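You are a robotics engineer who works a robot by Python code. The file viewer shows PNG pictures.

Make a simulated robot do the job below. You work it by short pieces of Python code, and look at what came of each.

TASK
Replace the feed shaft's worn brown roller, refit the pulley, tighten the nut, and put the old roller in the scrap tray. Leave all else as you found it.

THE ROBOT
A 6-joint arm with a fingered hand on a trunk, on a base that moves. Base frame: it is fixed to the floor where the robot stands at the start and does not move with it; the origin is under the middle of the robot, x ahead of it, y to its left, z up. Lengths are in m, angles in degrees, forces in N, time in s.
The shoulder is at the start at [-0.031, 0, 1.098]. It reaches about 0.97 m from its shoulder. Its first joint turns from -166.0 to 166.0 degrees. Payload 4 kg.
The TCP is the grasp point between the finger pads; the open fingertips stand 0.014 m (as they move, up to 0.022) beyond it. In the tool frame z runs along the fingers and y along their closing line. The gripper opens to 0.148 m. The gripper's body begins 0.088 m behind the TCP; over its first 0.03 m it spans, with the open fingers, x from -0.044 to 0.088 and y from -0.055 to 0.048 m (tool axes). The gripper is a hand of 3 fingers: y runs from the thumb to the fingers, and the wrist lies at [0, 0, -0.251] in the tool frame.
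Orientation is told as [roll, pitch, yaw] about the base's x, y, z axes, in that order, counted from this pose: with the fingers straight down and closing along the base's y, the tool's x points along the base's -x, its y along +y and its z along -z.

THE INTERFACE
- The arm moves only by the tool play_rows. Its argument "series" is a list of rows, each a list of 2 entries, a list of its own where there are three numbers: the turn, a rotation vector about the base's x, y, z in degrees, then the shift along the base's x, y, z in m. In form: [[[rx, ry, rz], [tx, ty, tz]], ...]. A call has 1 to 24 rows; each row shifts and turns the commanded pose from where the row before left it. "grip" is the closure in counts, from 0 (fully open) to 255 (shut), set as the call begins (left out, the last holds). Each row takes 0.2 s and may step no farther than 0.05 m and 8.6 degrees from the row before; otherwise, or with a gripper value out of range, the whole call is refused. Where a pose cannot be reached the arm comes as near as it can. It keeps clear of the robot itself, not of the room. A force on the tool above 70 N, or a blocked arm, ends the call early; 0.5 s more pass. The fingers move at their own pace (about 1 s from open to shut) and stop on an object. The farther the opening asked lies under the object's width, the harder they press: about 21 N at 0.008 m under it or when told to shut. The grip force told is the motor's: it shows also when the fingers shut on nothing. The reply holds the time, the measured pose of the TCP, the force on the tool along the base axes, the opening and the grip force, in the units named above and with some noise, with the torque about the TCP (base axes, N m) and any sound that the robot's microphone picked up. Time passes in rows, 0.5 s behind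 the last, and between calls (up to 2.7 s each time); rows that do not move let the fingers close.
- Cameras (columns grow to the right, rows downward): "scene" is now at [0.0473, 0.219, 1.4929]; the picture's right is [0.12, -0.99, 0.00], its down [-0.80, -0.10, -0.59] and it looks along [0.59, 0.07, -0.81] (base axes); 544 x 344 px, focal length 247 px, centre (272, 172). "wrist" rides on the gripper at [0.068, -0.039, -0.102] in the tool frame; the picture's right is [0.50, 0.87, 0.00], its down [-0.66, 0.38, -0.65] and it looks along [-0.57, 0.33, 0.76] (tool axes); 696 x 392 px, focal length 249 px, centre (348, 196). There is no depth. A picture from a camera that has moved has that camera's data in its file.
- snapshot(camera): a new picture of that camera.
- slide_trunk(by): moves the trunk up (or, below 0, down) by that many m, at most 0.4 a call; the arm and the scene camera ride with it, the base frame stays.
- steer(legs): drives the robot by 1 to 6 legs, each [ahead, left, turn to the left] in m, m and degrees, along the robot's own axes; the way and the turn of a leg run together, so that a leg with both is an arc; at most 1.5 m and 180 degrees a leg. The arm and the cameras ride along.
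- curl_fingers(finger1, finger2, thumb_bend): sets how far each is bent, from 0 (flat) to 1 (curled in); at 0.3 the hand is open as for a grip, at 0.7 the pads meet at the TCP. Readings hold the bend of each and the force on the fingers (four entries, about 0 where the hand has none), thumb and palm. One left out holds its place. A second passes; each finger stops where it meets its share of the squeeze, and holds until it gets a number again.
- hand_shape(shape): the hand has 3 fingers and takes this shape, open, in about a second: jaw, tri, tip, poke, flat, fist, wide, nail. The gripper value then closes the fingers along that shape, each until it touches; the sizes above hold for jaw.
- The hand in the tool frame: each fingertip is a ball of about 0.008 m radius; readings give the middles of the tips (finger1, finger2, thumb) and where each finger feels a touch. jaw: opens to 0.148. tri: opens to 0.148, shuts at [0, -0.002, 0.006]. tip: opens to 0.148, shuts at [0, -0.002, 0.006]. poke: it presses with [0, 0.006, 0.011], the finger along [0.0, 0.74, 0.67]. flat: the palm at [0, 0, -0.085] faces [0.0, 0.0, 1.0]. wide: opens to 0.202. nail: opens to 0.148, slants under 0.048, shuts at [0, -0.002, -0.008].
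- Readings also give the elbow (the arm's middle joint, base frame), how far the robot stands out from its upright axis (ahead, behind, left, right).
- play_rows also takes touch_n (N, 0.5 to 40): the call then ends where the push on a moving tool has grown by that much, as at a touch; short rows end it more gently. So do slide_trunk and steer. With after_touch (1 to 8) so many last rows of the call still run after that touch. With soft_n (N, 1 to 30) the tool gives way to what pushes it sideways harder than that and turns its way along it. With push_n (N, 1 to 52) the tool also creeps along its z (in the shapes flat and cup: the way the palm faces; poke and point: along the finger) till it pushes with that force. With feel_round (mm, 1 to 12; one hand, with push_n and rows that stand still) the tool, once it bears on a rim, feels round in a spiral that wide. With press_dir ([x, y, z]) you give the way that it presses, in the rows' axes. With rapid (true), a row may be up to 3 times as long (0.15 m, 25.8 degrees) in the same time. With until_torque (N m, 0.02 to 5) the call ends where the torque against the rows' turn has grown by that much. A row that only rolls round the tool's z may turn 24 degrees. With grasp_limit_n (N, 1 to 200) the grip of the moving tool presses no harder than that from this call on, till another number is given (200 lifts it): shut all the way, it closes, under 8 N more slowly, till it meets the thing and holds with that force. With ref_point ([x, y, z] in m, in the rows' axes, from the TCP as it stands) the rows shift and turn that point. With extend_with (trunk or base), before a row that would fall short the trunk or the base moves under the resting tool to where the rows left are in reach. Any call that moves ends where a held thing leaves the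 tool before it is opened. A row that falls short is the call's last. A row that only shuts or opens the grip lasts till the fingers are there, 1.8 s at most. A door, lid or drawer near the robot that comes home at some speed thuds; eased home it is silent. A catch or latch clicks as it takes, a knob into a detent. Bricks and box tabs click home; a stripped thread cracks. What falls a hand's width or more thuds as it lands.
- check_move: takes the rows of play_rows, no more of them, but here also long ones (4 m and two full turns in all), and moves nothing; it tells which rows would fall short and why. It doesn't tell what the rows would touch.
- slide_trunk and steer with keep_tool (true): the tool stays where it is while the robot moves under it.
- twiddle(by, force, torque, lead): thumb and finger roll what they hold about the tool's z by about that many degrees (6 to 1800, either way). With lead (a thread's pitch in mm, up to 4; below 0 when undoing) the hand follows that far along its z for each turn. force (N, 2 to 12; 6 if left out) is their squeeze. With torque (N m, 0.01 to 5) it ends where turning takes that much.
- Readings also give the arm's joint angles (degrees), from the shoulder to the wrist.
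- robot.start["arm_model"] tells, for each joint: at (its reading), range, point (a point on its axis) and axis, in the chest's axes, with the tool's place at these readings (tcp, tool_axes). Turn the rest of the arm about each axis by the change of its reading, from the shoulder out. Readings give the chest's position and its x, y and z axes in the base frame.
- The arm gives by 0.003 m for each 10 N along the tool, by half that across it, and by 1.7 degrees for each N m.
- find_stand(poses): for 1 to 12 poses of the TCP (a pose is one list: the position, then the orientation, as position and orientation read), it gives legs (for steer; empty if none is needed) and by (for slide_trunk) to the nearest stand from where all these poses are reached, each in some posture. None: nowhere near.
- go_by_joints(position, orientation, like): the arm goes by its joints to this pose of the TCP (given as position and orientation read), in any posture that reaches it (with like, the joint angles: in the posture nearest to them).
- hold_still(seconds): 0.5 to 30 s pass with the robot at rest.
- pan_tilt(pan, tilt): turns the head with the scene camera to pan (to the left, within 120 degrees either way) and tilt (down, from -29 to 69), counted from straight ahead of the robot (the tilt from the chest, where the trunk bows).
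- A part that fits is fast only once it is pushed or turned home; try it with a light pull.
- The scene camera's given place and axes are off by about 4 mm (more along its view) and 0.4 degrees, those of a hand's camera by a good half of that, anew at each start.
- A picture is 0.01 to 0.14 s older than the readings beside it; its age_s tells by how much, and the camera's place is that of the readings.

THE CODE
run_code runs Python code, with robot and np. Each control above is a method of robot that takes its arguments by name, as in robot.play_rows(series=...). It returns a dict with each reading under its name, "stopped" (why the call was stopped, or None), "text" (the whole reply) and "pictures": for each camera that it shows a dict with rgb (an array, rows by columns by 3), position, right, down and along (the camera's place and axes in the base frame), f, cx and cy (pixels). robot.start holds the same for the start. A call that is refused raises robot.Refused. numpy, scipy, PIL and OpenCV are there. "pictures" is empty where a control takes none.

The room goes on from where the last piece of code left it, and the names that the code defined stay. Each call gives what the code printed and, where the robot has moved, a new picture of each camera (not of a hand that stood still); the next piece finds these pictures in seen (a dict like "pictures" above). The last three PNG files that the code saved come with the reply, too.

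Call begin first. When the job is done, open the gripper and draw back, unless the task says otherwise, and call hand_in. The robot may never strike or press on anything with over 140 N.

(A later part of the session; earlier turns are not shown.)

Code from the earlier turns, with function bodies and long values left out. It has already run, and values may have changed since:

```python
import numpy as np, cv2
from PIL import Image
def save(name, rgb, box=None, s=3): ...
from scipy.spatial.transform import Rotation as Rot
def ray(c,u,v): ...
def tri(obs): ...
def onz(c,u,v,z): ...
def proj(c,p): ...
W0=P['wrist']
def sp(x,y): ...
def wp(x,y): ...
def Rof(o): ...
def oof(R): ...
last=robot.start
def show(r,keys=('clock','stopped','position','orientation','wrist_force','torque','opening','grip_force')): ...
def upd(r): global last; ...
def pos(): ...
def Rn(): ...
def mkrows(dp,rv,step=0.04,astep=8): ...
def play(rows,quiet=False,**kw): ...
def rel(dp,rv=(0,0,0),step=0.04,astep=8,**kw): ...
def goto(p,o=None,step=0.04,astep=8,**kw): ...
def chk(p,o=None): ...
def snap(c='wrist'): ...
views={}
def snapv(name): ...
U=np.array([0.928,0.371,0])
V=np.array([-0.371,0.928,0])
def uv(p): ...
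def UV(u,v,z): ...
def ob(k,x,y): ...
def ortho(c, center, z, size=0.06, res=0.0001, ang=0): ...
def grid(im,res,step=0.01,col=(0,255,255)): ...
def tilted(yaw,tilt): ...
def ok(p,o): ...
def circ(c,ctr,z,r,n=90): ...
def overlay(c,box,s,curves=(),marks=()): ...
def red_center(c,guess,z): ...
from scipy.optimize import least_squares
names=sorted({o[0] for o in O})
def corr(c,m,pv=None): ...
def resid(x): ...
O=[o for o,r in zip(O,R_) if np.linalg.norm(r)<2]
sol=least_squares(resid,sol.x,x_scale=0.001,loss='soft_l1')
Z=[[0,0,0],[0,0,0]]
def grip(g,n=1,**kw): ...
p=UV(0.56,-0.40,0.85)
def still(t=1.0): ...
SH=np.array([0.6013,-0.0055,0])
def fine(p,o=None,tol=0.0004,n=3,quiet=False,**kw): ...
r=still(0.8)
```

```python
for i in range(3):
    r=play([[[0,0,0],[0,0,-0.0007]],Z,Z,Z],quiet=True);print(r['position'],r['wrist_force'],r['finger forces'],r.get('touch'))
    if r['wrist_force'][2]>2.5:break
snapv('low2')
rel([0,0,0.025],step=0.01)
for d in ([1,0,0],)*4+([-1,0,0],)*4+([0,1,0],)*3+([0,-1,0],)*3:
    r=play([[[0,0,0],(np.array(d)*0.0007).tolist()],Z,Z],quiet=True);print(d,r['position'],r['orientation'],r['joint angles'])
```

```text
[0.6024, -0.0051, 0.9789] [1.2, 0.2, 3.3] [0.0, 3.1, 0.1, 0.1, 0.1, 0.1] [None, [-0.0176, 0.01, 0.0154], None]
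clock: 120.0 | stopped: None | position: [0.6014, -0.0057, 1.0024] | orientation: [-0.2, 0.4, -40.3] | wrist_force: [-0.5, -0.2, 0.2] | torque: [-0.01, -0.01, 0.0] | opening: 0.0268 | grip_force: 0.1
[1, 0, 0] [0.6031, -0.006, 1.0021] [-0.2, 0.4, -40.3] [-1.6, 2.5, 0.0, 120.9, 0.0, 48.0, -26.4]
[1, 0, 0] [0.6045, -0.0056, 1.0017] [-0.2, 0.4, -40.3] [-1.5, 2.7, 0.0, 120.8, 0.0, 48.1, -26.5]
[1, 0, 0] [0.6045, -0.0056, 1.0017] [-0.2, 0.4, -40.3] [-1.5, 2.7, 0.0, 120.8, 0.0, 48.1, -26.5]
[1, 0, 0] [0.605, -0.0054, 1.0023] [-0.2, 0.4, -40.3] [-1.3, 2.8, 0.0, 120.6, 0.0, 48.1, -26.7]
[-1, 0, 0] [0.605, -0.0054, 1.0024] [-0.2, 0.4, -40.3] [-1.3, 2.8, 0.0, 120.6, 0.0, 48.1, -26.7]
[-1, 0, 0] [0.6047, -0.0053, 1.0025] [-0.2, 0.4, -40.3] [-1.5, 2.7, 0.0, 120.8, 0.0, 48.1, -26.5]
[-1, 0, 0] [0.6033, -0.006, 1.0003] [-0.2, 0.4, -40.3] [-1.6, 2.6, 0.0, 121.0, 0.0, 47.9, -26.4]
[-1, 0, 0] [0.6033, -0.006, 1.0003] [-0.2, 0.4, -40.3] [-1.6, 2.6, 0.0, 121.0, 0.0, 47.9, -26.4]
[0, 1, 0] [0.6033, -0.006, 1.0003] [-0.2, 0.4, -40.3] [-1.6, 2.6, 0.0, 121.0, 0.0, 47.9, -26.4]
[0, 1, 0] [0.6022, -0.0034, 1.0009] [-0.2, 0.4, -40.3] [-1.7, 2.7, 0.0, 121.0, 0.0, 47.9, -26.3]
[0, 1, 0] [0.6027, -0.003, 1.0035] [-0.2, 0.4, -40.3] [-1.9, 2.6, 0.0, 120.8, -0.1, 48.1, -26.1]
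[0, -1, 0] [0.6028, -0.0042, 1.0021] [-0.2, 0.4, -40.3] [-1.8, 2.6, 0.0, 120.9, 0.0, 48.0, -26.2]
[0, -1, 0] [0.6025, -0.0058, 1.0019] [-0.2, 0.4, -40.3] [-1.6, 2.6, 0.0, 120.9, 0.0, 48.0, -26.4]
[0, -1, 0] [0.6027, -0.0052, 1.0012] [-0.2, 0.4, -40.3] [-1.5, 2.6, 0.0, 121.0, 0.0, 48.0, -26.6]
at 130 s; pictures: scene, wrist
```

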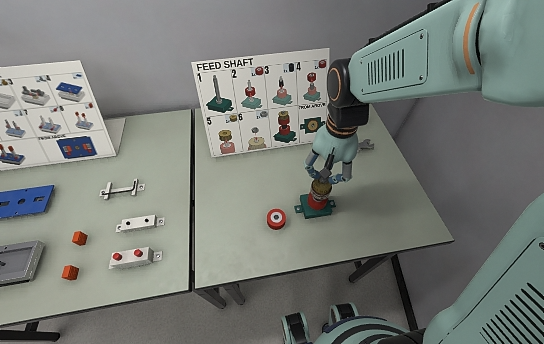

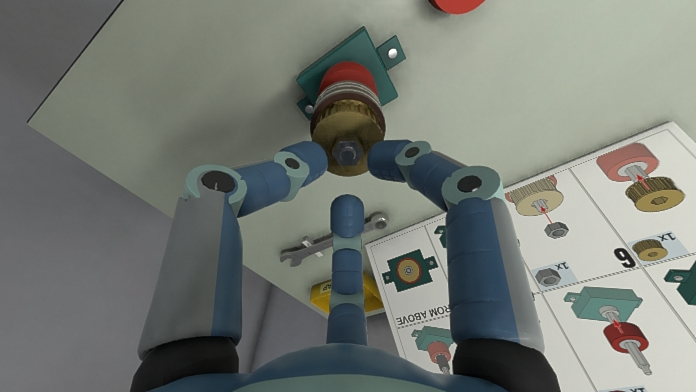

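```python
def cam_in_tool(c,r):
    R=Rof(r['orientation']);return R.T@(c['position']-np.array(r['position'])), R.T@np.array([c['right'],c['down'],c['along']]).T
def gray(c): return cv2.cvtColor(np.array(c['rgb']).astype(np.uint8),cv2.COLOR_RGB2GRAY).astype(np.float32)
ref=snap();g0=gray(ref)
def track(g0,g1,box):
    t=g0[box[1]:box[3],box[0]:box[2]];w=np.array([[1,0,box[0]],[0,1,box[1]]],np.float32)
    _,w=cv2.findTransformECC(t,g1,w,cv2.MOTION_TRANSLATION,(3,100,1e-5),None,3);return w[:,2]-box[:2]
pp=np.array([0.6013,-0.0055,0.972]);sl=np.array([0.5819,0.0428,0.8275])
for d in ([0,0,0],[1,0,0],[-1,0,0],[-1,0,0],[-1,0,0],[0,0,1],[0,0,1],[0,0,-1],[0,0,-1],[0,1,0],[0,-1,0]):
    r=play([[[0,0,0],(np.array(d)*0.0007).tolist()],Z,Z],quiet=True);c=snap()
    print(d,r['position'],cam_in_tool(c,r)[0].round(4),'pred',(proj(c,pp)-proj(ref,pp)).round(2),'seen',track(g0,gray(c),(330,135,366,170)).round(2),'| pred',(proj(c,sl)-proj(ref,sl)).round(2),'seen',track(g0,gray(c),(378,38,408,68)).round(2))
```

```text
[0, 0, 0] [0.6026, -0.0051, 1.0012] [ 0.0672 -0.039  -0.1041] pred [-0.13  0.  ] seen [0.   0.05] | pred [-0.05  0.  ] seen [-0.05 -0.04]
[1, 0, 0] [0.6026, -0.0051, 1.0012] [ 0.0672 -0.039  -0.1041] pred [-0.13 -0.  ] seen [-0.01  0.05] | pred [-0.05 -0.01] seen [-0.02 -0.02]
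[-1, 0, 0] [0.6027, -0.0051, 1.0012] [ 0.0673 -0.0391 -0.1041] pred [-0.13 -0.01] seen [-0.03  0.09] | pred [-0.05 -0.02] seen [-0.03 -0.05]
[-1, 0, 0] [0.6026, -0.0052, 1.002] [ 0.0677 -0.0406 -0.1019] pred [1.4  2.67] seen [0.53 1.32] | pred [0.51 1.29] seen [0.26 1.09]
[-1, 0, 0] [0.601, -0.0057, 1.0029] [ 0.0679 -0.0405 -0.1025] pred [2.35 3.83] seen [0.01 2.35] | pred [1.1 3.1] seen [-0.19  1.92]
[0, 0, 1] [0.6019, -0.0057, 1.002] [ 0.0691 -0.0401 -0.1041] pred [0.72 3.13] seen [-0.13  1.41] | pred [-0.01  2.8 ] seen [-0.35  1.54]
[0, 0, 1] [0.6011, -0.0066, 1.0046] [ 0.0689 -0.038  -0.102 ] pred [-0.61  2.02] seen [0.04 0.48] | pred [-0.84  2.26] seen [-0.43  1.27]
[0, 0, -1] [0.6014, -0.005, 1.0033] [ 0.0679 -0.0388 -0.103 ] pred [-1.28  1.19] seen [-0.05  1.36] | pred [-1.2   1.27] seen [-0.3   1.61]
[0, 0, -1] [0.6006, -0.0064, 1.0018] [ 0.0681 -0.0379 -0.1022] pred [-0.07  3.92] seen [-0.    2.21] | pred [-0.1   2.64] seen [-0.15  1.81]
[0, 1, 0] [0.6011, -0.006, 1.0033] [ 0.069  -0.0386 -0.1021] pred [-0.53  3.5 ] seen [-1.39  2.46] | pred [-0.48  2.83] seen [-1.14  2.11]
[0, -1, 0] [0.6017, -0.0061, 1.0029] [ 0.0692 -0.0381 -0.102 ] pred [-1.58  2.74] seen [0.04 2.12] | pred [-1.38  1.76] seen [-0.11  1.75]
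at 138 s; pictures: scene, wrist
```

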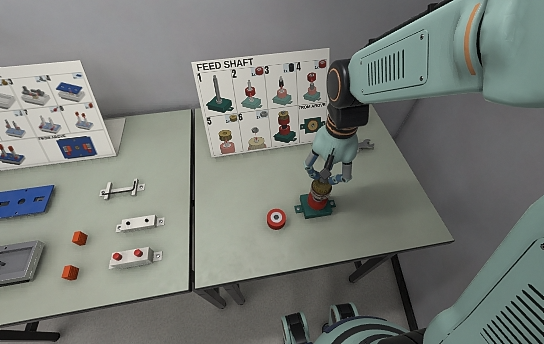

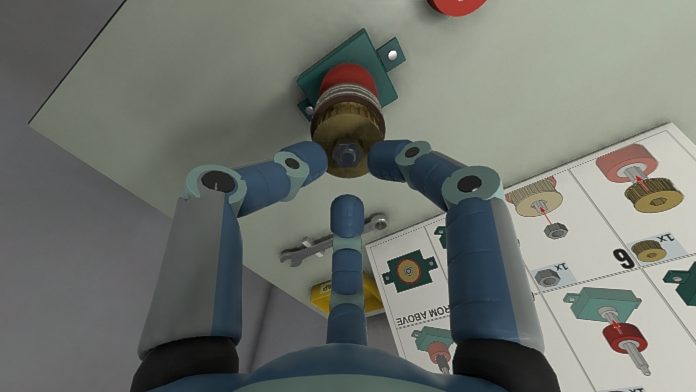

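```python
O+=[('sR','low1',605,38),('stud','low2',347.0,176.0)][:1]
vs=sorted({o[1] for o in O})
def resid(x):
    m=x[:7];X=x[7:7+3*len(names)].reshape(-1,3);PV=x[7+3*len(names):].reshape(-1,6)
    cs={k:corr(views[k],m,PV[i]) for i,k in enumerate(vs)}
    r=[(proj(cs[k],X[names.index(n)])-[u,v])/0.3 for n,k,u,v in O]
    return np.concatenate([np.ravel(r),m[:3]/0.0025,m[3:6]/np.radians(0.3),[m[6]/0.001],(PV[:,:3]/0.0005).ravel(),(PV[:,3:]/np.radians(0.08)).ravel(),
        [(X[names.index('stud'),2]-0.975)/0.0006,(X[names.index('restbase'),2]-0.8207)/0.0008]])
x0=np.concatenate([sol.x[:7+3*len(names)],np.zeros(6*len(vs))])
sol=least_squares(resid,x0,x_scale=0.001,loss='soft_l1')
M=sol.x[:7];print(M[:3]*1000,np.degrees(M[3:6]),M[6],np.sqrt(np.mean(sol.fun[:2*len(O)]**2))*0.3, np.sqrt(np.mean(sol.fun[2*len(O)+7:]**2)))
PT={}
for n,p in zip(names,sol.x[7:7+3*len(names)].reshape(-1,3)):PT[n]=p;print(n,p.round(4),np.round([p@U,p@V],4))
# mean camera-in-tool from given data
Rct=np.array([[0.4990,0.8666,0.0],[-0.6559,0.3773,-0.6539],[-0.5664,0.3266,0.7566]]).T
Rct=Rot.from_matrix(Rct).as_matrix()
print(cam_in_tool(W0,robot.start))
pct=np.array([0.0680,-0.0392,-0.1025])
# filtered pose
E={'p':pos(),'R':Rn()}
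def upd(r,rows=None,k=0.35):
    global last
    if 'position' not in r: return r
    last=r;pm=np.array(r['position']);Rm=Rof(r['orientation'])
    if rows is not None and not r['stopped']:
        p=E['p'].copy();R=E['R'].copy();mv=0
        for rv,dp in rows:
            p=p+dp;R=Rot.from_rotvec(rv,degrees=True).as_matrix()@R;mv+=np.linalg.norm(dp)+np.linalg.norm(rv)*0.002
        if mv>0.03:k=0.5
        if mv<1e-6:k=0.1
        if np.linalg.norm(pm-p)>0.004:k=1
        E['p']=p+k*(pm-p);E['R']=Rot.from_rotvec(k*Rot.from_matrix(Rm@R.T).as_rotvec()).as_matrix()@R
    else:
        E['p']=pm;E['R']=Rm
    return r
def pos(): return E['p'].copy()
def Rn(): return E['R'].copy()
def play(rows,quiet=False,**kw):
    r=None
    special=any(k in kw for k in('push_n','soft_n','ref_point'))
    for i in range(0,len(rows),24):
        r=robot.play_rows(series=rows[i:i+24],**kw);upd(r,None if special else rows[i:i+24])
        if r['stopped']: break
        if 'short' in r['text']: print('SHORT:',[l for l in r['text'].split('\n') if 'short' in l]);upd(r);break
    if not quiet: show(r)
    return r
def still(t=1.0):
    return upd(robot.hold_still(seconds=t),[])
def snapc(name=None):
    c=corr(snap(),M)
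    if name: views[name]=c
    return c
```

```text
[ 0.52915215 -1.78014916 -2.79101487] [ 0.06195878 -0.08462209  0.02480241] -0.00019869727065433275 0.19391973773183155 0.6023298359899097
G [ 0.8347 -0.0485  0.8373] [ 0.7566 -0.3547]
Lfar_j [ 0.8888 -0.1112  0.8296] [ 0.7836 -0.4329]
Lnear_j [ 0.842  -0.1303  0.8301] [ 0.7331 -0.4333]
Rfar_j [ 0.8576 -0.0367  0.8312] [ 0.7822 -0.3522]
Rnear_j [ 0.8117 -0.0556  0.8308] [ 0.7326 -0.3527]
Rnear_r [ 0.8081 -0.0469  0.8309] [ 0.7325 -0.3434]
card [ 0.8769 -0.0245  0.8248] [ 0.8047 -0.348 ]
one [ 0.8647 -0.1239  0.8363] [ 0.7565 -0.4358]
restbase [ 0.8114 -0.056   0.8207] [ 0.7322 -0.353 ]
ring [0.8126 0.0075 0.8402] [ 0.7569 -0.2945]
roll [0.5316 0.1002 0.8492] [ 0.5305 -0.1042]
sL [0.5819 0.043  0.8275] [ 0.556 -0.176]
sR [ 0.621  -0.0536  0.8276] [ 0.5564 -0.2802]
stud [ 0.6014 -0.0055  0.9748] [ 0.5561 -0.2282]
(array([ 0.0676, -0.0392, -0.1035]), array([[ 4.990e-01, -6.559e-01, -5.664e-01],
       [ 8.666e-01,  3.773e-01,  3.266e-01],
       [-5.000e-04, -6.539e-01,  7.566e-01]]))
at 138 s; pictures: none, as the robot has not moved
```

```python
rel([0,0,0.04]); grip(160)
goto(UV(0.70,-0.34,1.03),[0,0,-128])
goto(UV(0.731,-0.339,0.90),[0,0,-128]);goto(UV(0.731,-0.339,0.868),[0,0,-128],step=0.015);still(0.5)
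c=snapc('ringA');RING=PT['ring'].copy();q=proj(c,RING);print(q)
fr=[np.array(snap()['rgb']).astype(float) for _ in range(5)];c['rgb']=np.mean(fr,0).astype(np.uint8)
save('a.png',c['rgb'],(int(q[0]-60),max(0,int(q[1]-50)),int(q[0]+60),int(q[1]+70)),8)
Image.fromarray(grid(ortho(c,RING,RING[2],0.04,0.00004,21.8),0.00004)).save('b.png')
```

```text
clock: 138.2 | stopped: None | position: [0.6011, -0.0051, 1.0432] | orientation: [-0.2, 0.4, -40.3] | wrist_force: [0.1, -0.2, 0.3] | torque: [0.0, 0.01, 0.02] | opening: 0.0268 | grip_force: 0.0
clock: 141.6 | stopped: None | position: [0.7756, -0.0552, 1.028] | orientation: [-0.2, -0.4, -127.7] | wrist_force: [-0.5, -0.4, -0.8] | torque: [0.01, 0.0, -0.02] | opening: 0.0558 | grip_force: 0.1
clock: 142.8 | stopped: None | position: [0.8035, -0.045, 0.9003] | orientation: [0.0, -0.1, -128.1] | wrist_force: [0.2, 0.0, -0.1] | torque: [-0.03, 0.01, 0.0] | opening: 0.0558 | grip_force: 0.0
clock: 143.7 | stopped: None | position: [0.8032, -0.0427, 0.8679] | orientation: [0.1, 0.0, -128.1] | wrist_force: [0.3, 0.6, 0.2] | torque: [0.04, 0.03, -0.02] | opening: 0.0558 | grip_force: 0.0
[355.67004695  64.29715585]
at 144 s; pictures: scene, wrist, a.png, b.png
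```

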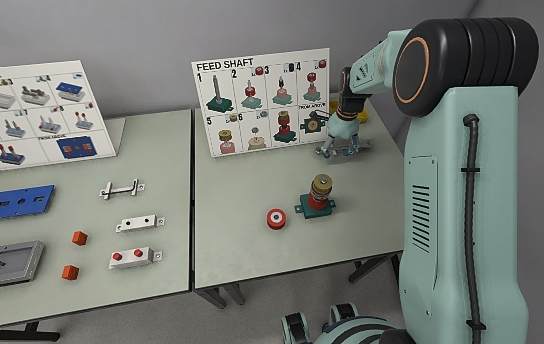

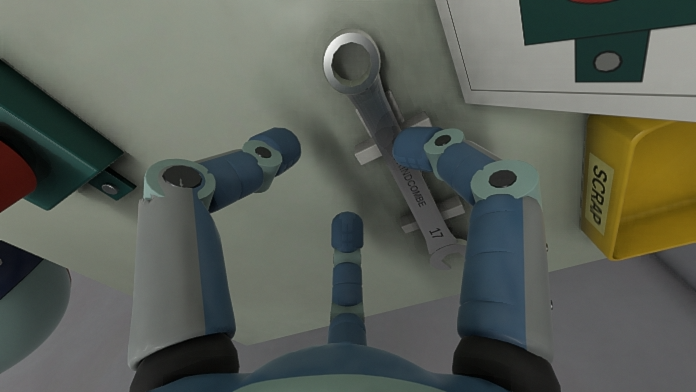

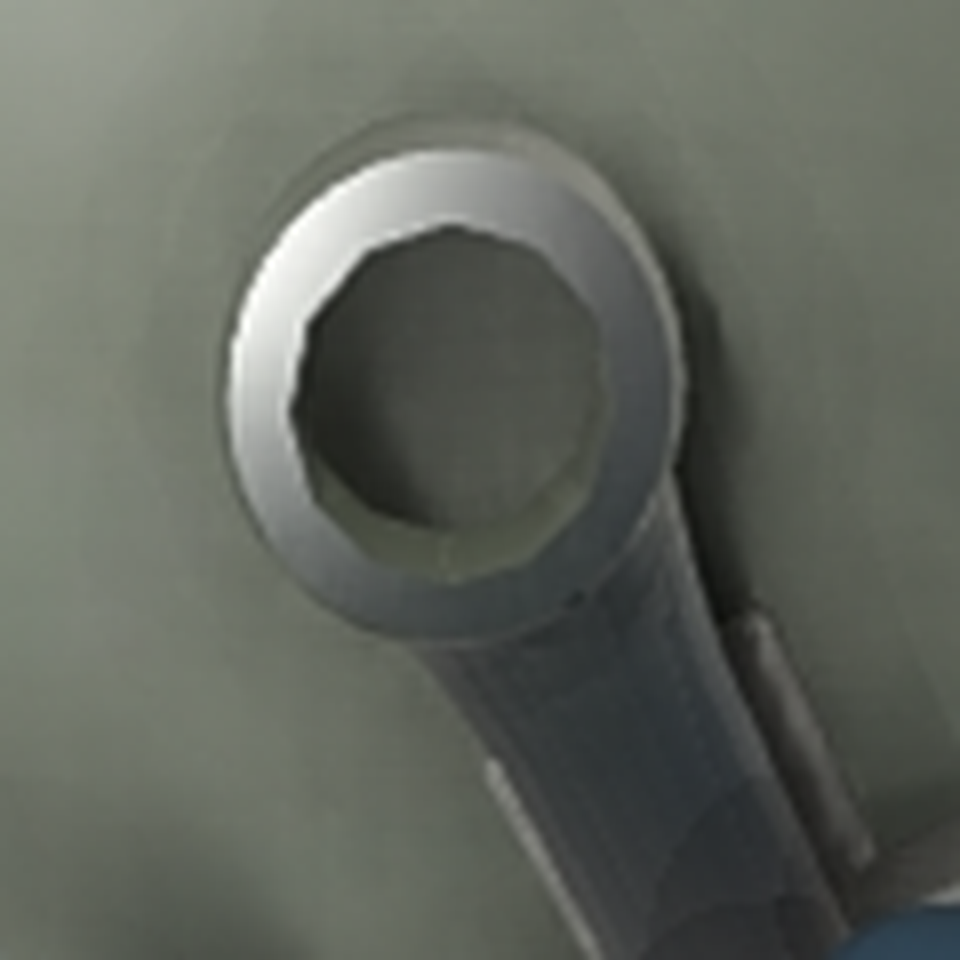

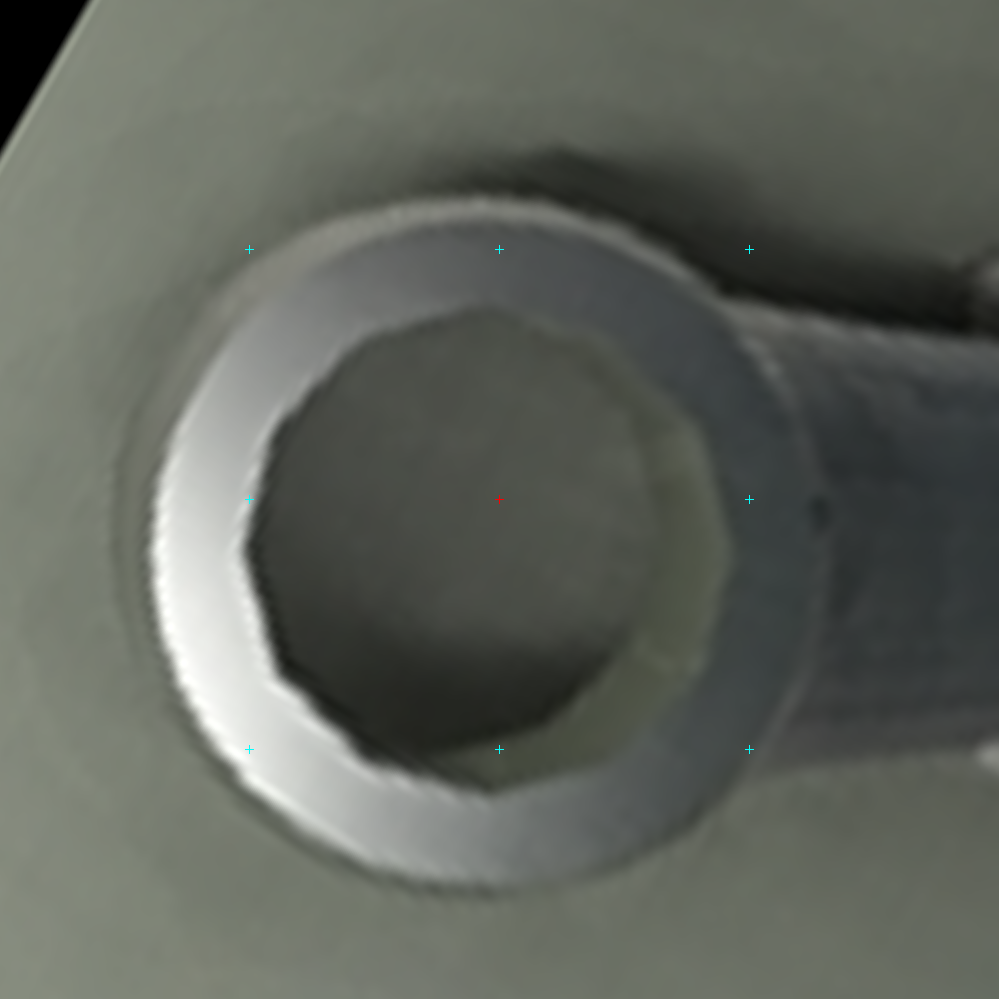

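```python
def snapavg(name=None,n=4):
    c=snapc(name);fr=[np.array(c['rgb']).astype(float)]+[np.array(snap()['rgb']).astype(float) for _ in range(n-1)]
    c['rgb']=np.mean(fr,0).round().astype(np.uint8);return c
JAW=UV(0.7565,-0.481,0.838)
goto(UV(0.731,-0.339,0.89),[0,0,-128])
goto(UV(0.757,-0.535,0.89),[0,0,-98]);goto(UV(0.757,-0.535,0.865),[0,0,-98],step=0.015);still(0.5)
c=snapavg('jawA');q=proj(c,JAW);print(q)
save('a.png',c['rgb'],(int(q[0]-70),max(0,int(q[1]-60)),int(q[0]+70),int(q[1]+70)),7)
Image.fromarray(grid(ortho(c,JAW,JAW[2],0.05,0.00005,21.8),0.00005)).save('b.png')
NUT=np.array([0.6014,-0.0055,0.9715])
ims=[grid(ortho(corr(views[k],M),NUT,NUT[2],0.03,0.00005,0),0.00005) for k in('n20','y-240')]
Image.fromarray(np.hstack(ims)).save('c.png')
```

```text
clock: 144.9 | stopped: None | position: [0.8042, -0.0433, 0.8909] | orientation: [0.1, 0.0, -128.1] | wrist_force: [-0.3, -0.9, 0.5] | torque: [0.0, 0.04, 0.01] | opening: 0.0558 | grip_force: 0.1
clock: 146.5 | stopped: None | position: [0.9026, -0.2168, 0.8885] | orientation: [-0.2, -0.1, -97.9] | wrist_force: [0.0, 0.0, 0.5] | torque: [0.03, -0.01, 0.0] | opening: 0.0558 | grip_force: 0.1
clock: 147.2 | stopped: None | position: [0.9011, -0.215, 0.8654] | orientation: [-0.2, -0.1, -98.0] | wrist_force: [0.3, 0.2, -0.6] | torque: [0.0, -0.04, 0.01] | opening: 0.0558 | grip_force: 0.1
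[346.90833417  59.04836239]
at 148 s; pictures: scene, wrist, a.png, b.png, c.png
```

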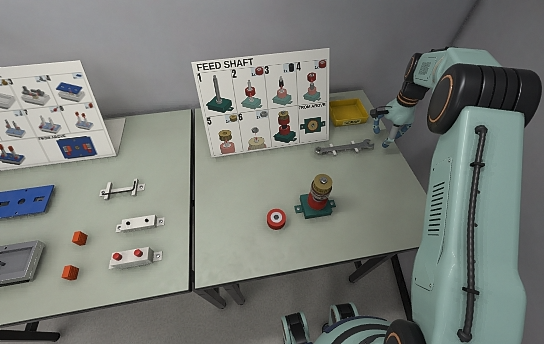

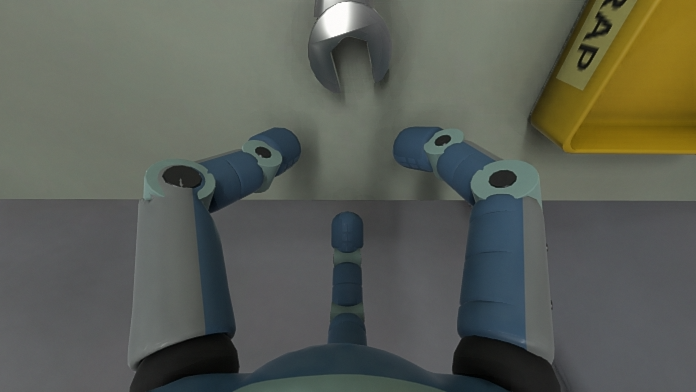

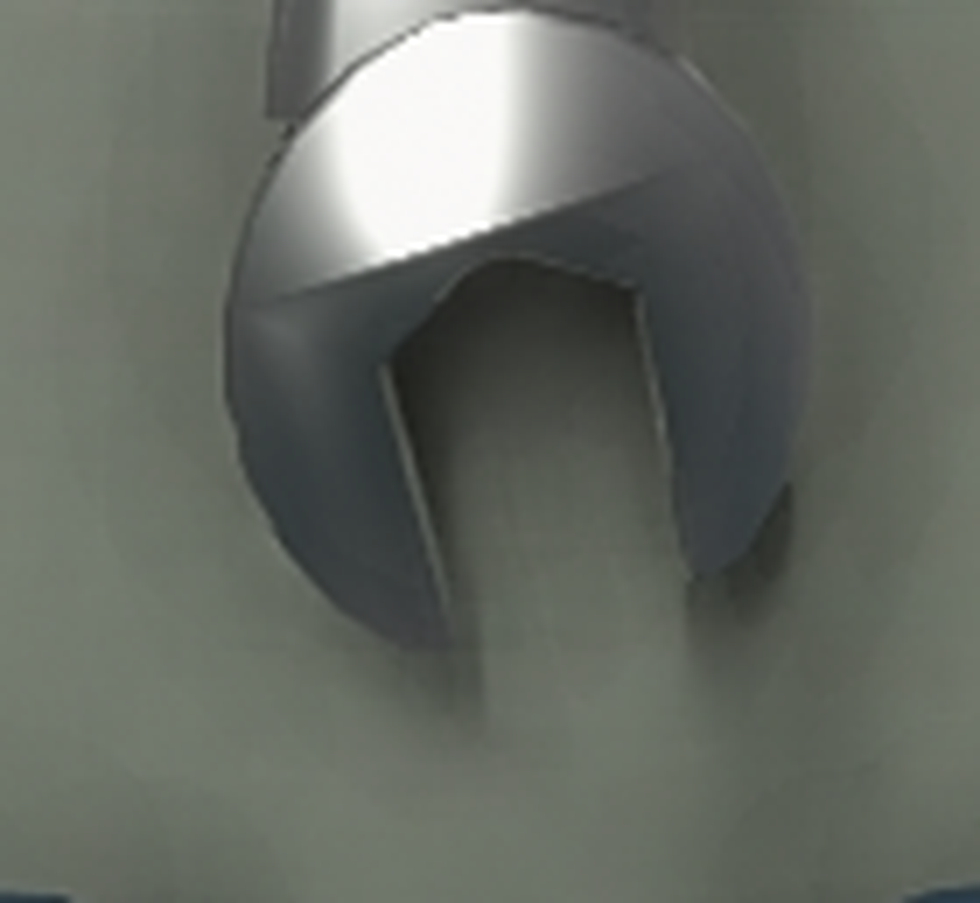

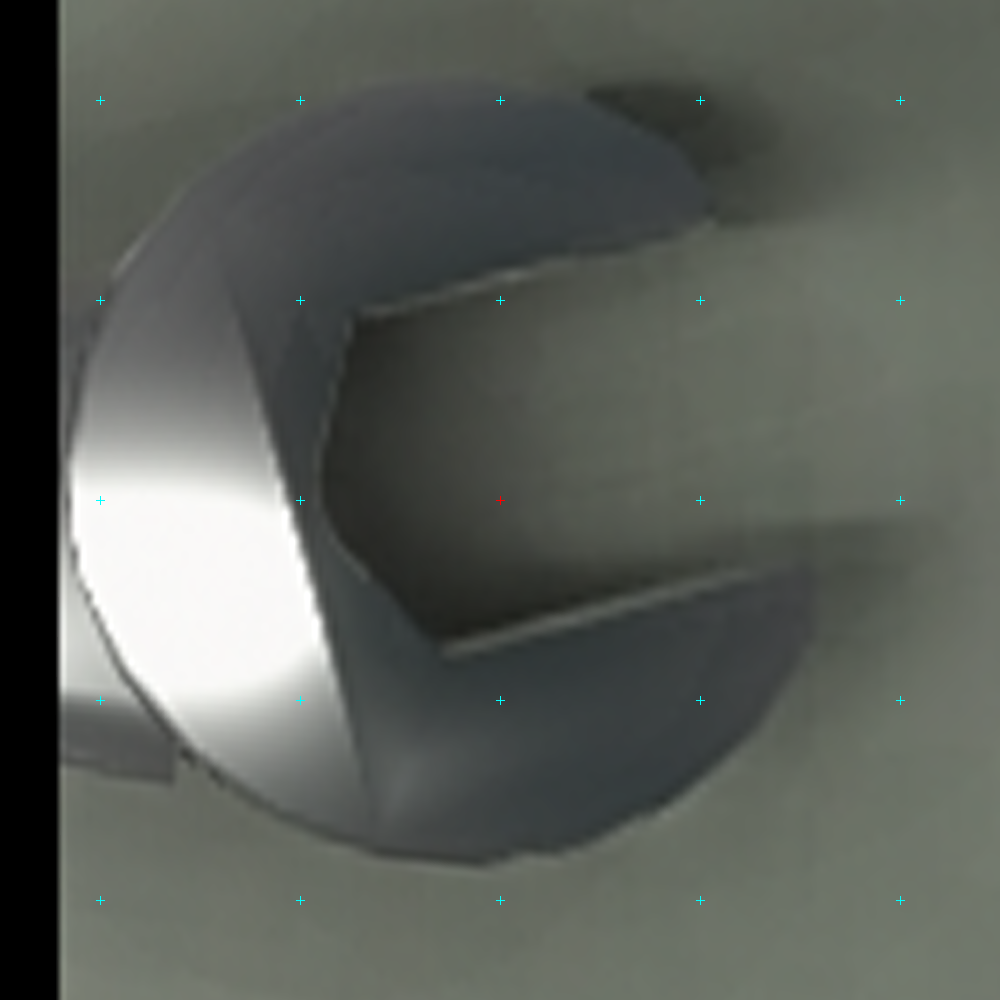

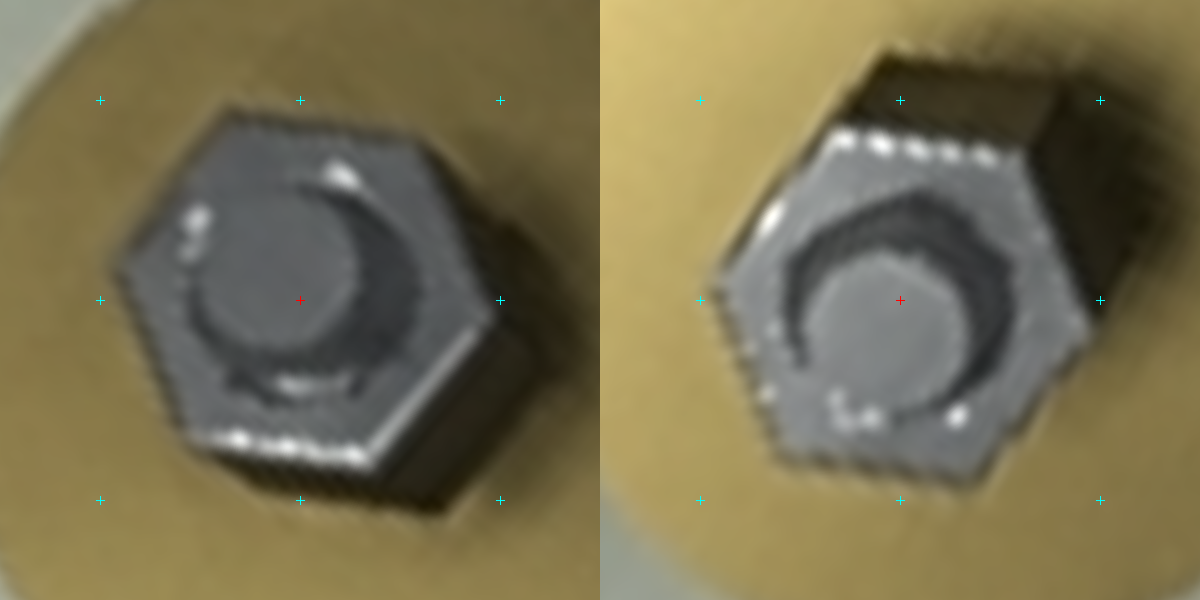

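```python
rel([0,0,0.03])
upd(robot.hand_shape(shape='jaw'));grip(150);r=grip(178,2);print(r['fingertips'])
SPG=UV(0.7616,-0.388,0.840)
goto(SPG+[0,0,0.05],[0,0,-68.3]);goto(SPG+[0,0,0.018],[0,0,-68.3],step=0.01);still(0.5)
c=snapavg('spg0');print(pos(),uv(pos()),oof(Rn()),last['fingertips'])
def tips(r=None):
    r=r or last;return [pos()+Rn()@np.array(t) for t in r['fingertips']]
def ocirc(im,center,res,ang,p,rad,col=(255,255,0)):
    a=np.radians(ang);up=np.array([np.cos(a),np.sin(a)]);rt=np.array([np.sin(a),-np.cos(a)]);d=(np.array(p)[:2]-np.array(center)[:2])
    cv2.circle(im,(int(im.shape[1]/2+d@rt/res),int(im.shape[0]/2-d@up/res)),int(rad/res),col,1)
im=grid(ortho(c,SPG,0.833,(0.22,0.08),0.000125,21.8),0.000125)
for t in tips(): ocirc(im,SPG,0.000125,21.8,t,0.0088)
Image.fromarray(im).save('a.png')
```

```text
clock: 148.4 | stopped: None | position: [0.8999, -0.2157, 0.8952] | orientation: [0.1, -0.1, -98.1] | wrist_force: [-0.1, 0.8, 0.2] | torque: [0.03, -0.01, 0.02] | opening: 0.0558 | grip_force: 0.1
[[0.0234, 0.0139, 0.0053], [-0.0242, 0.014, 0.0062], [0.0001, -0.0296, 0.0049]]
clock: 154.0 | stopped: None | position: [0.85, -0.0779, 0.8895] | orientation: [0.1, -0.1, -68.0] | wrist_force: [-0.1, -0.6, -0.2] | torque: [0.01, -0.01, -0.01] | opening: 0.0429 | grip_force: 0.0
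clock: 155.0 | stopped: None | position: [0.8503, -0.0771, 0.8584] | orientation: [0.0, 0.1, -68.2] | wrist_force: [-0.2, -0.2, -0.2] | torque: [0.01, -0.01, -0.01] | opening: 0.0429 | grip_force: 0.0
[ 0.85049576 -0.07728468  0.85826   ] [ 0.761 -0.387  0.858] [-1.76714668e-05  4.50000011e-02 -6.82450000e+01] [[0.0258, 0.0154, 0.0058], [-0.0256, 0.0155, 0.006], [0.0002, -0.0299, 0.0054]]
at 156 s; pictures: scene, wrist, a.png
```

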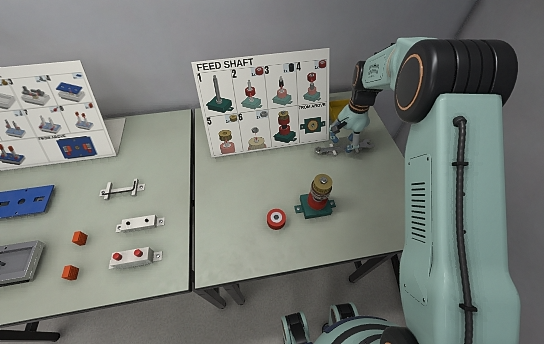

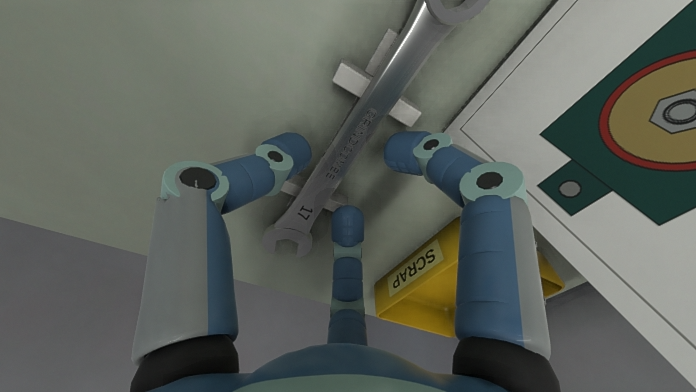

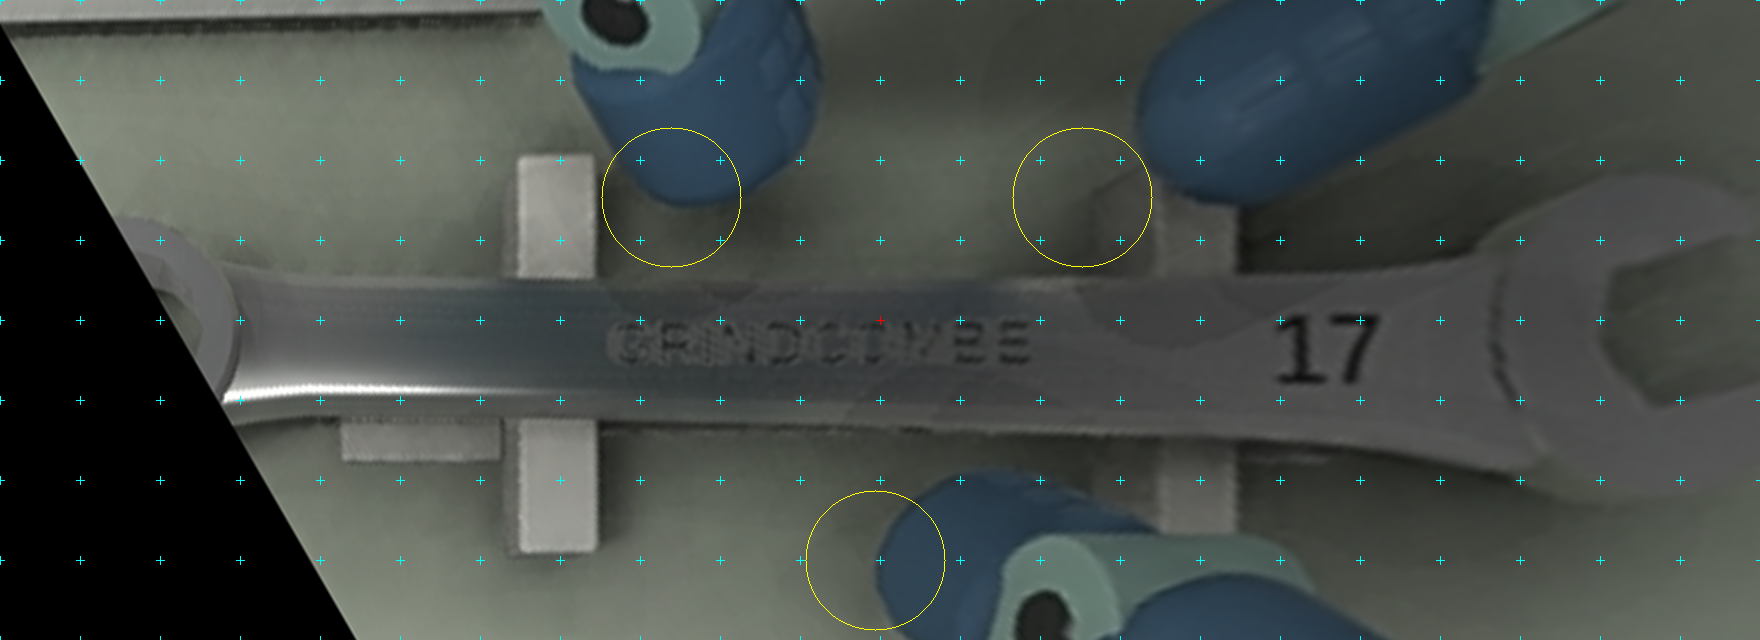

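```python
SPG=UV(0.7632,-0.3882,0.840)
goto(SPG+[0,0,0.016],[0,0,-68.3])
r=goto(SPG,[0,0,-68.3],step=0.002,touch_n=3)
print(r['finger forces'],r.get('touch'))
c=snapavg('spg1')
```

```text
clock: 156.0 | stopped: None | position: [0.8535, -0.079, 0.8556] | orientation: [0.0, 0.0, -68.2] | wrist_force: [0.3, 0.4, 0.0] | torque: [-0.02, 0.01, 0.01] | opening: 0.0429 | grip_force: 0.1
clock: 158.1 | stopped: None | position: [0.8535, -0.0766, 0.8395] | orientation: [0.0, 0.0, -68.6] | wrist_force: [-0.1, 0.2, 1.1] | torque: [0.01, 0.01, -0.02] | opening: 0.0429 | grip_force: 0.1
[0.6, 0.0, 0.1, 0.1, 0.0, 0.0] [[0.0347, 0.0171, 0.0082], None, None]
at 158 s; pictures: scene, wrist
```

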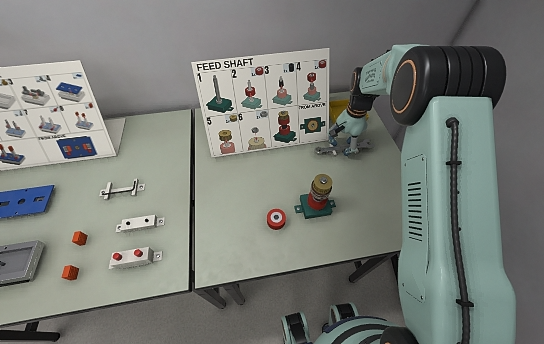

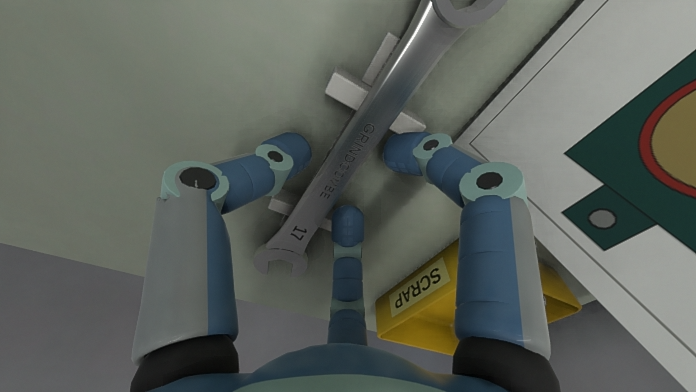

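```python
def fs(r=None):
    r=r or last;print('tips',r['fingertips'],'ff',r['finger forces'],'touch',r.get('touch'),'open',r['opening'],'gf',r['grip_force'])
r=grip(255,5);show(r);fs()
r=still(1);show(r);fs()
SPG_actual=(pos(),Rn())
c=snapavg('spg2')
```

```text
clock: 159.9 | stopped: None | position: [0.8535, -0.0766, 0.8391] | orientation: [0.0, -0.1, -68.6] | wrist_force: [0.3, 0.1, 0.1] | torque: [-0.02, -0.01, -0.01] | opening: 0.0216 | grip_force: 21.2
tips [[0.0061, 0.0065, 0.002], [-0.0054, 0.0072, 0.0014], [-0.0001, -0.0207, 0.0064]] ff [17.5, 17.5, 0.0, 0.1, 20.1, 0.0] touch [[0.0036, 0.0041, 0.0015], [-0.0034, 0.0036, 0.0024], [0.0, -0.0161, 0.005]] open 0.0216 gf 21.2
clock: 160.9 | stopped: None | position: [0.8536, -0.0765, 0.8391] | orientation: [0.0, 0.0, -68.6] | wrist_force: [0.2, 0.1, 0.5] | torque: [0.0, 0.02, 0.02] | opening: 0.0215 | grip_force: 21.5
tips [[0.0061, 0.0065, 0.002], [-0.0054, 0.0072, 0.0014], [-0.0001, -0.0207, 0.0064]] ff [18.1, 17.4, 0.1, 0.0, 20.4, 0.1] touch [[0.0022, 0.0047, 0.0017], [-0.0039, 0.0047, 0.0017], [-0.0001, -0.0163, 0.0044]] open 0.0215 gf 21.5
at 161 s; pictures: scene, wrist
```

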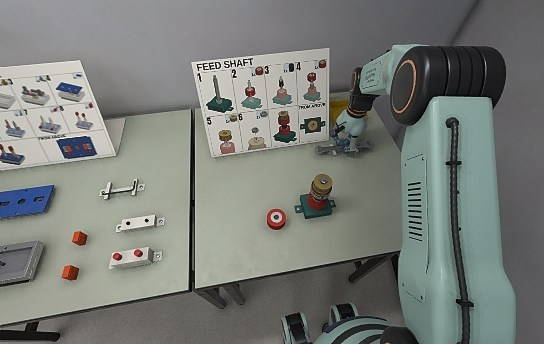

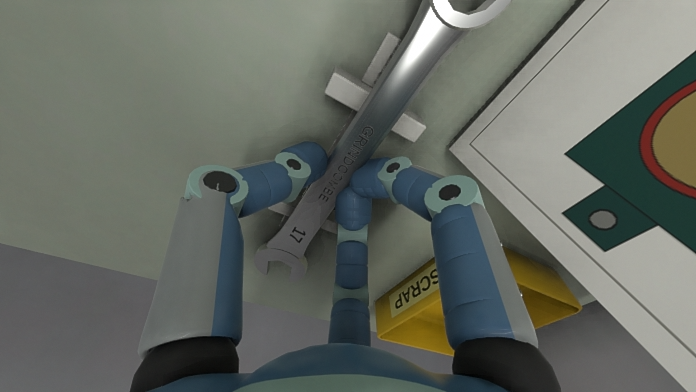

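```python
a=np.array(views['spg1']['rgb'])[0:300,230:530];b=np.array(views['spg2']['rgb'])[0:300,230:530]
save('a.png',np.hstack([a,b]),None,3.2)
```

```text
at 161 s; pictures: a.png
```

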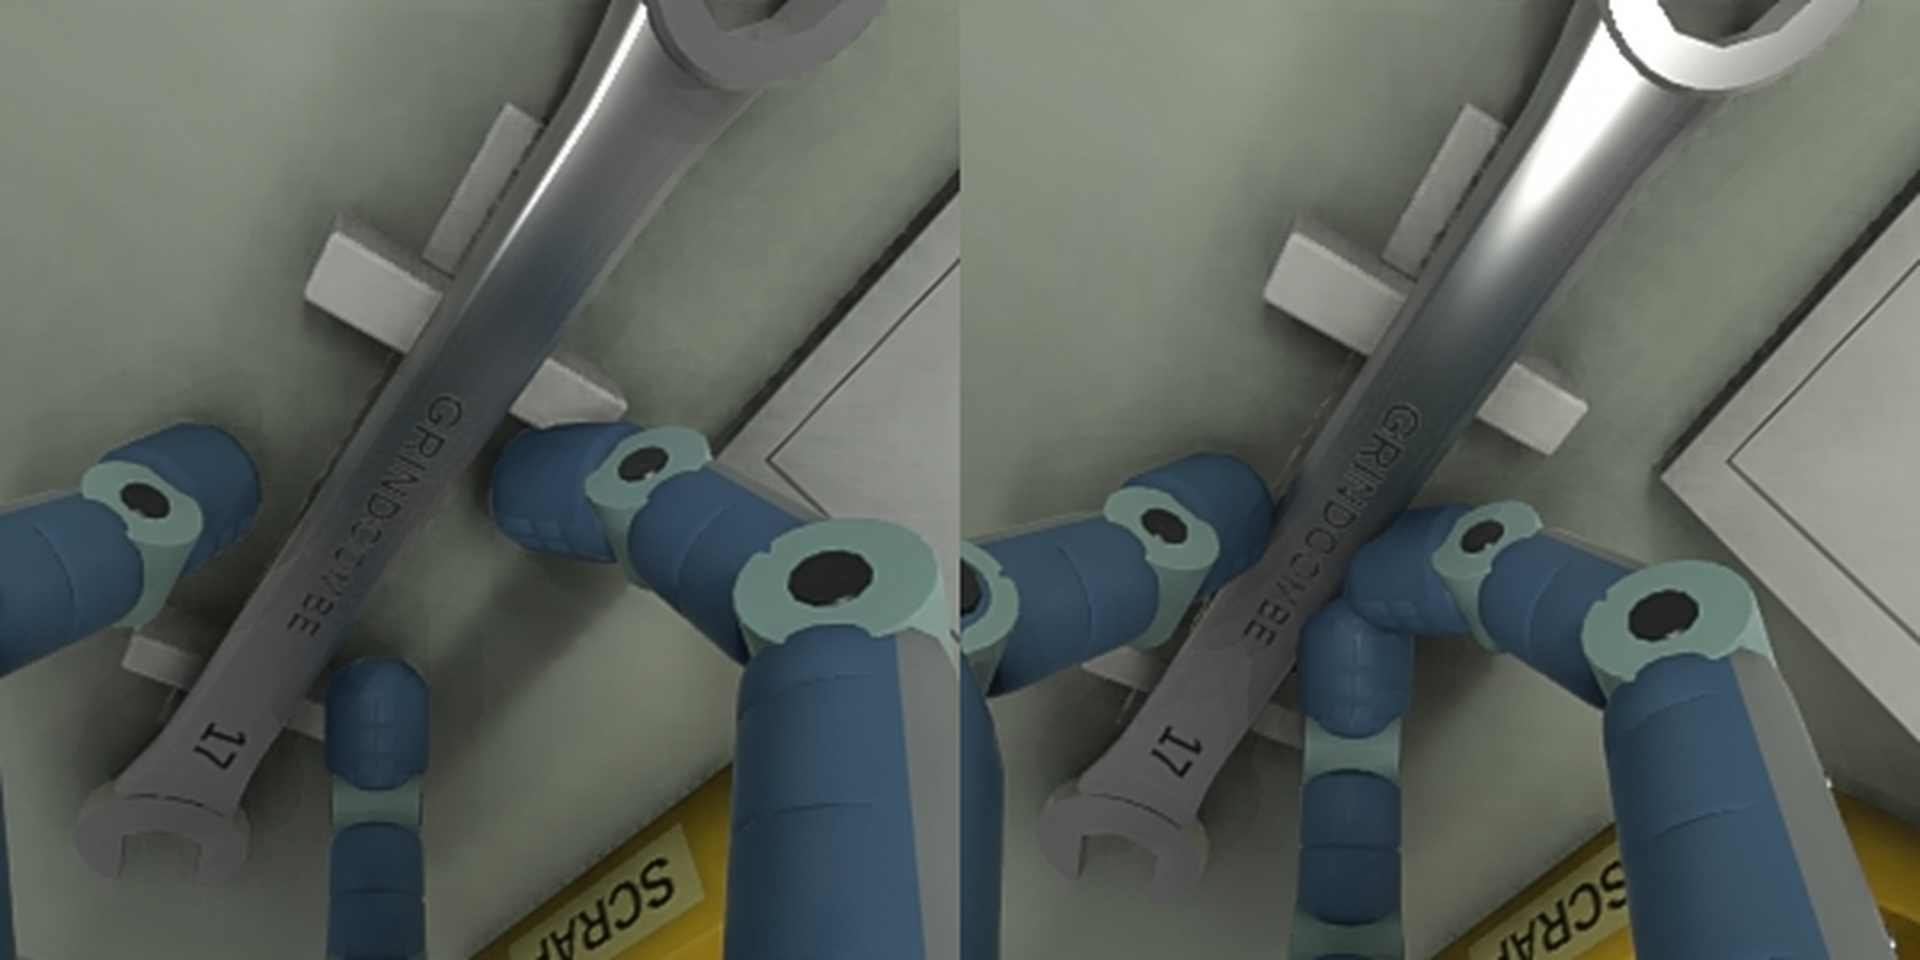

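```python
r=grip(185,5);show(r);fs()
c=snapavg('spg3')
r=upd(robot.curl_fingers(finger1=0.61,finger2=0.61),[]);fs();print(r['bend'])
r=upd(robot.curl_fingers(finger1=0.63,finger2=0.63),[]);fs();print(r['bend'])
c=snapavg('spg4')
a=np.array(views['spg3']['rgb'])[0:300,230:530];b=np.array(views['spg4']['rgb'])[0:300,230:530]
save('a.png',np.hstack([a,b]),None,3.2)
```

```text
clock: 162.7 | stopped: None | position: [0.8535, -0.0766, 0.8395] | orientation: [0.0, -0.1, -68.6] | wrist_force: [-0.3, -0.7, 0.4] | torque: [0.01, 0.01, 0.01] | opening: 0.0407 | grip_force: 0.1
tips [[0.0239, 0.0146, 0.0059], [-0.0245, 0.0139, 0.0058], [0.0, -0.0288, 0.0059]] ff [0.0, 0.0, 0.1, 0.0, 0.0, 0.0] touch None open 0.0407 gf 0.1
tips [[0.0217, 0.0132, 0.0058], [-0.0212, 0.012, 0.0064], [0.0, -0.0288, 0.0059]] ff [0.1, 0.0, 0.0, 0.0, 0.0, 0.0] touch None open 0.0313 gf 0.2
[0.61, 0.61, 0.59]
tips [[0.0178, 0.0113, 0.0055], [-0.0176, 0.0104, 0.0061], [0.0, -0.0288, 0.0059]] ff [0.0, 0.1, 0.0, 0.0, 0.0, 0.0] touch None open 0.0284 gf 0.0
[0.63, 0.63, 0.59]
at 165 s; pictures: scene, wrist, a.png
```

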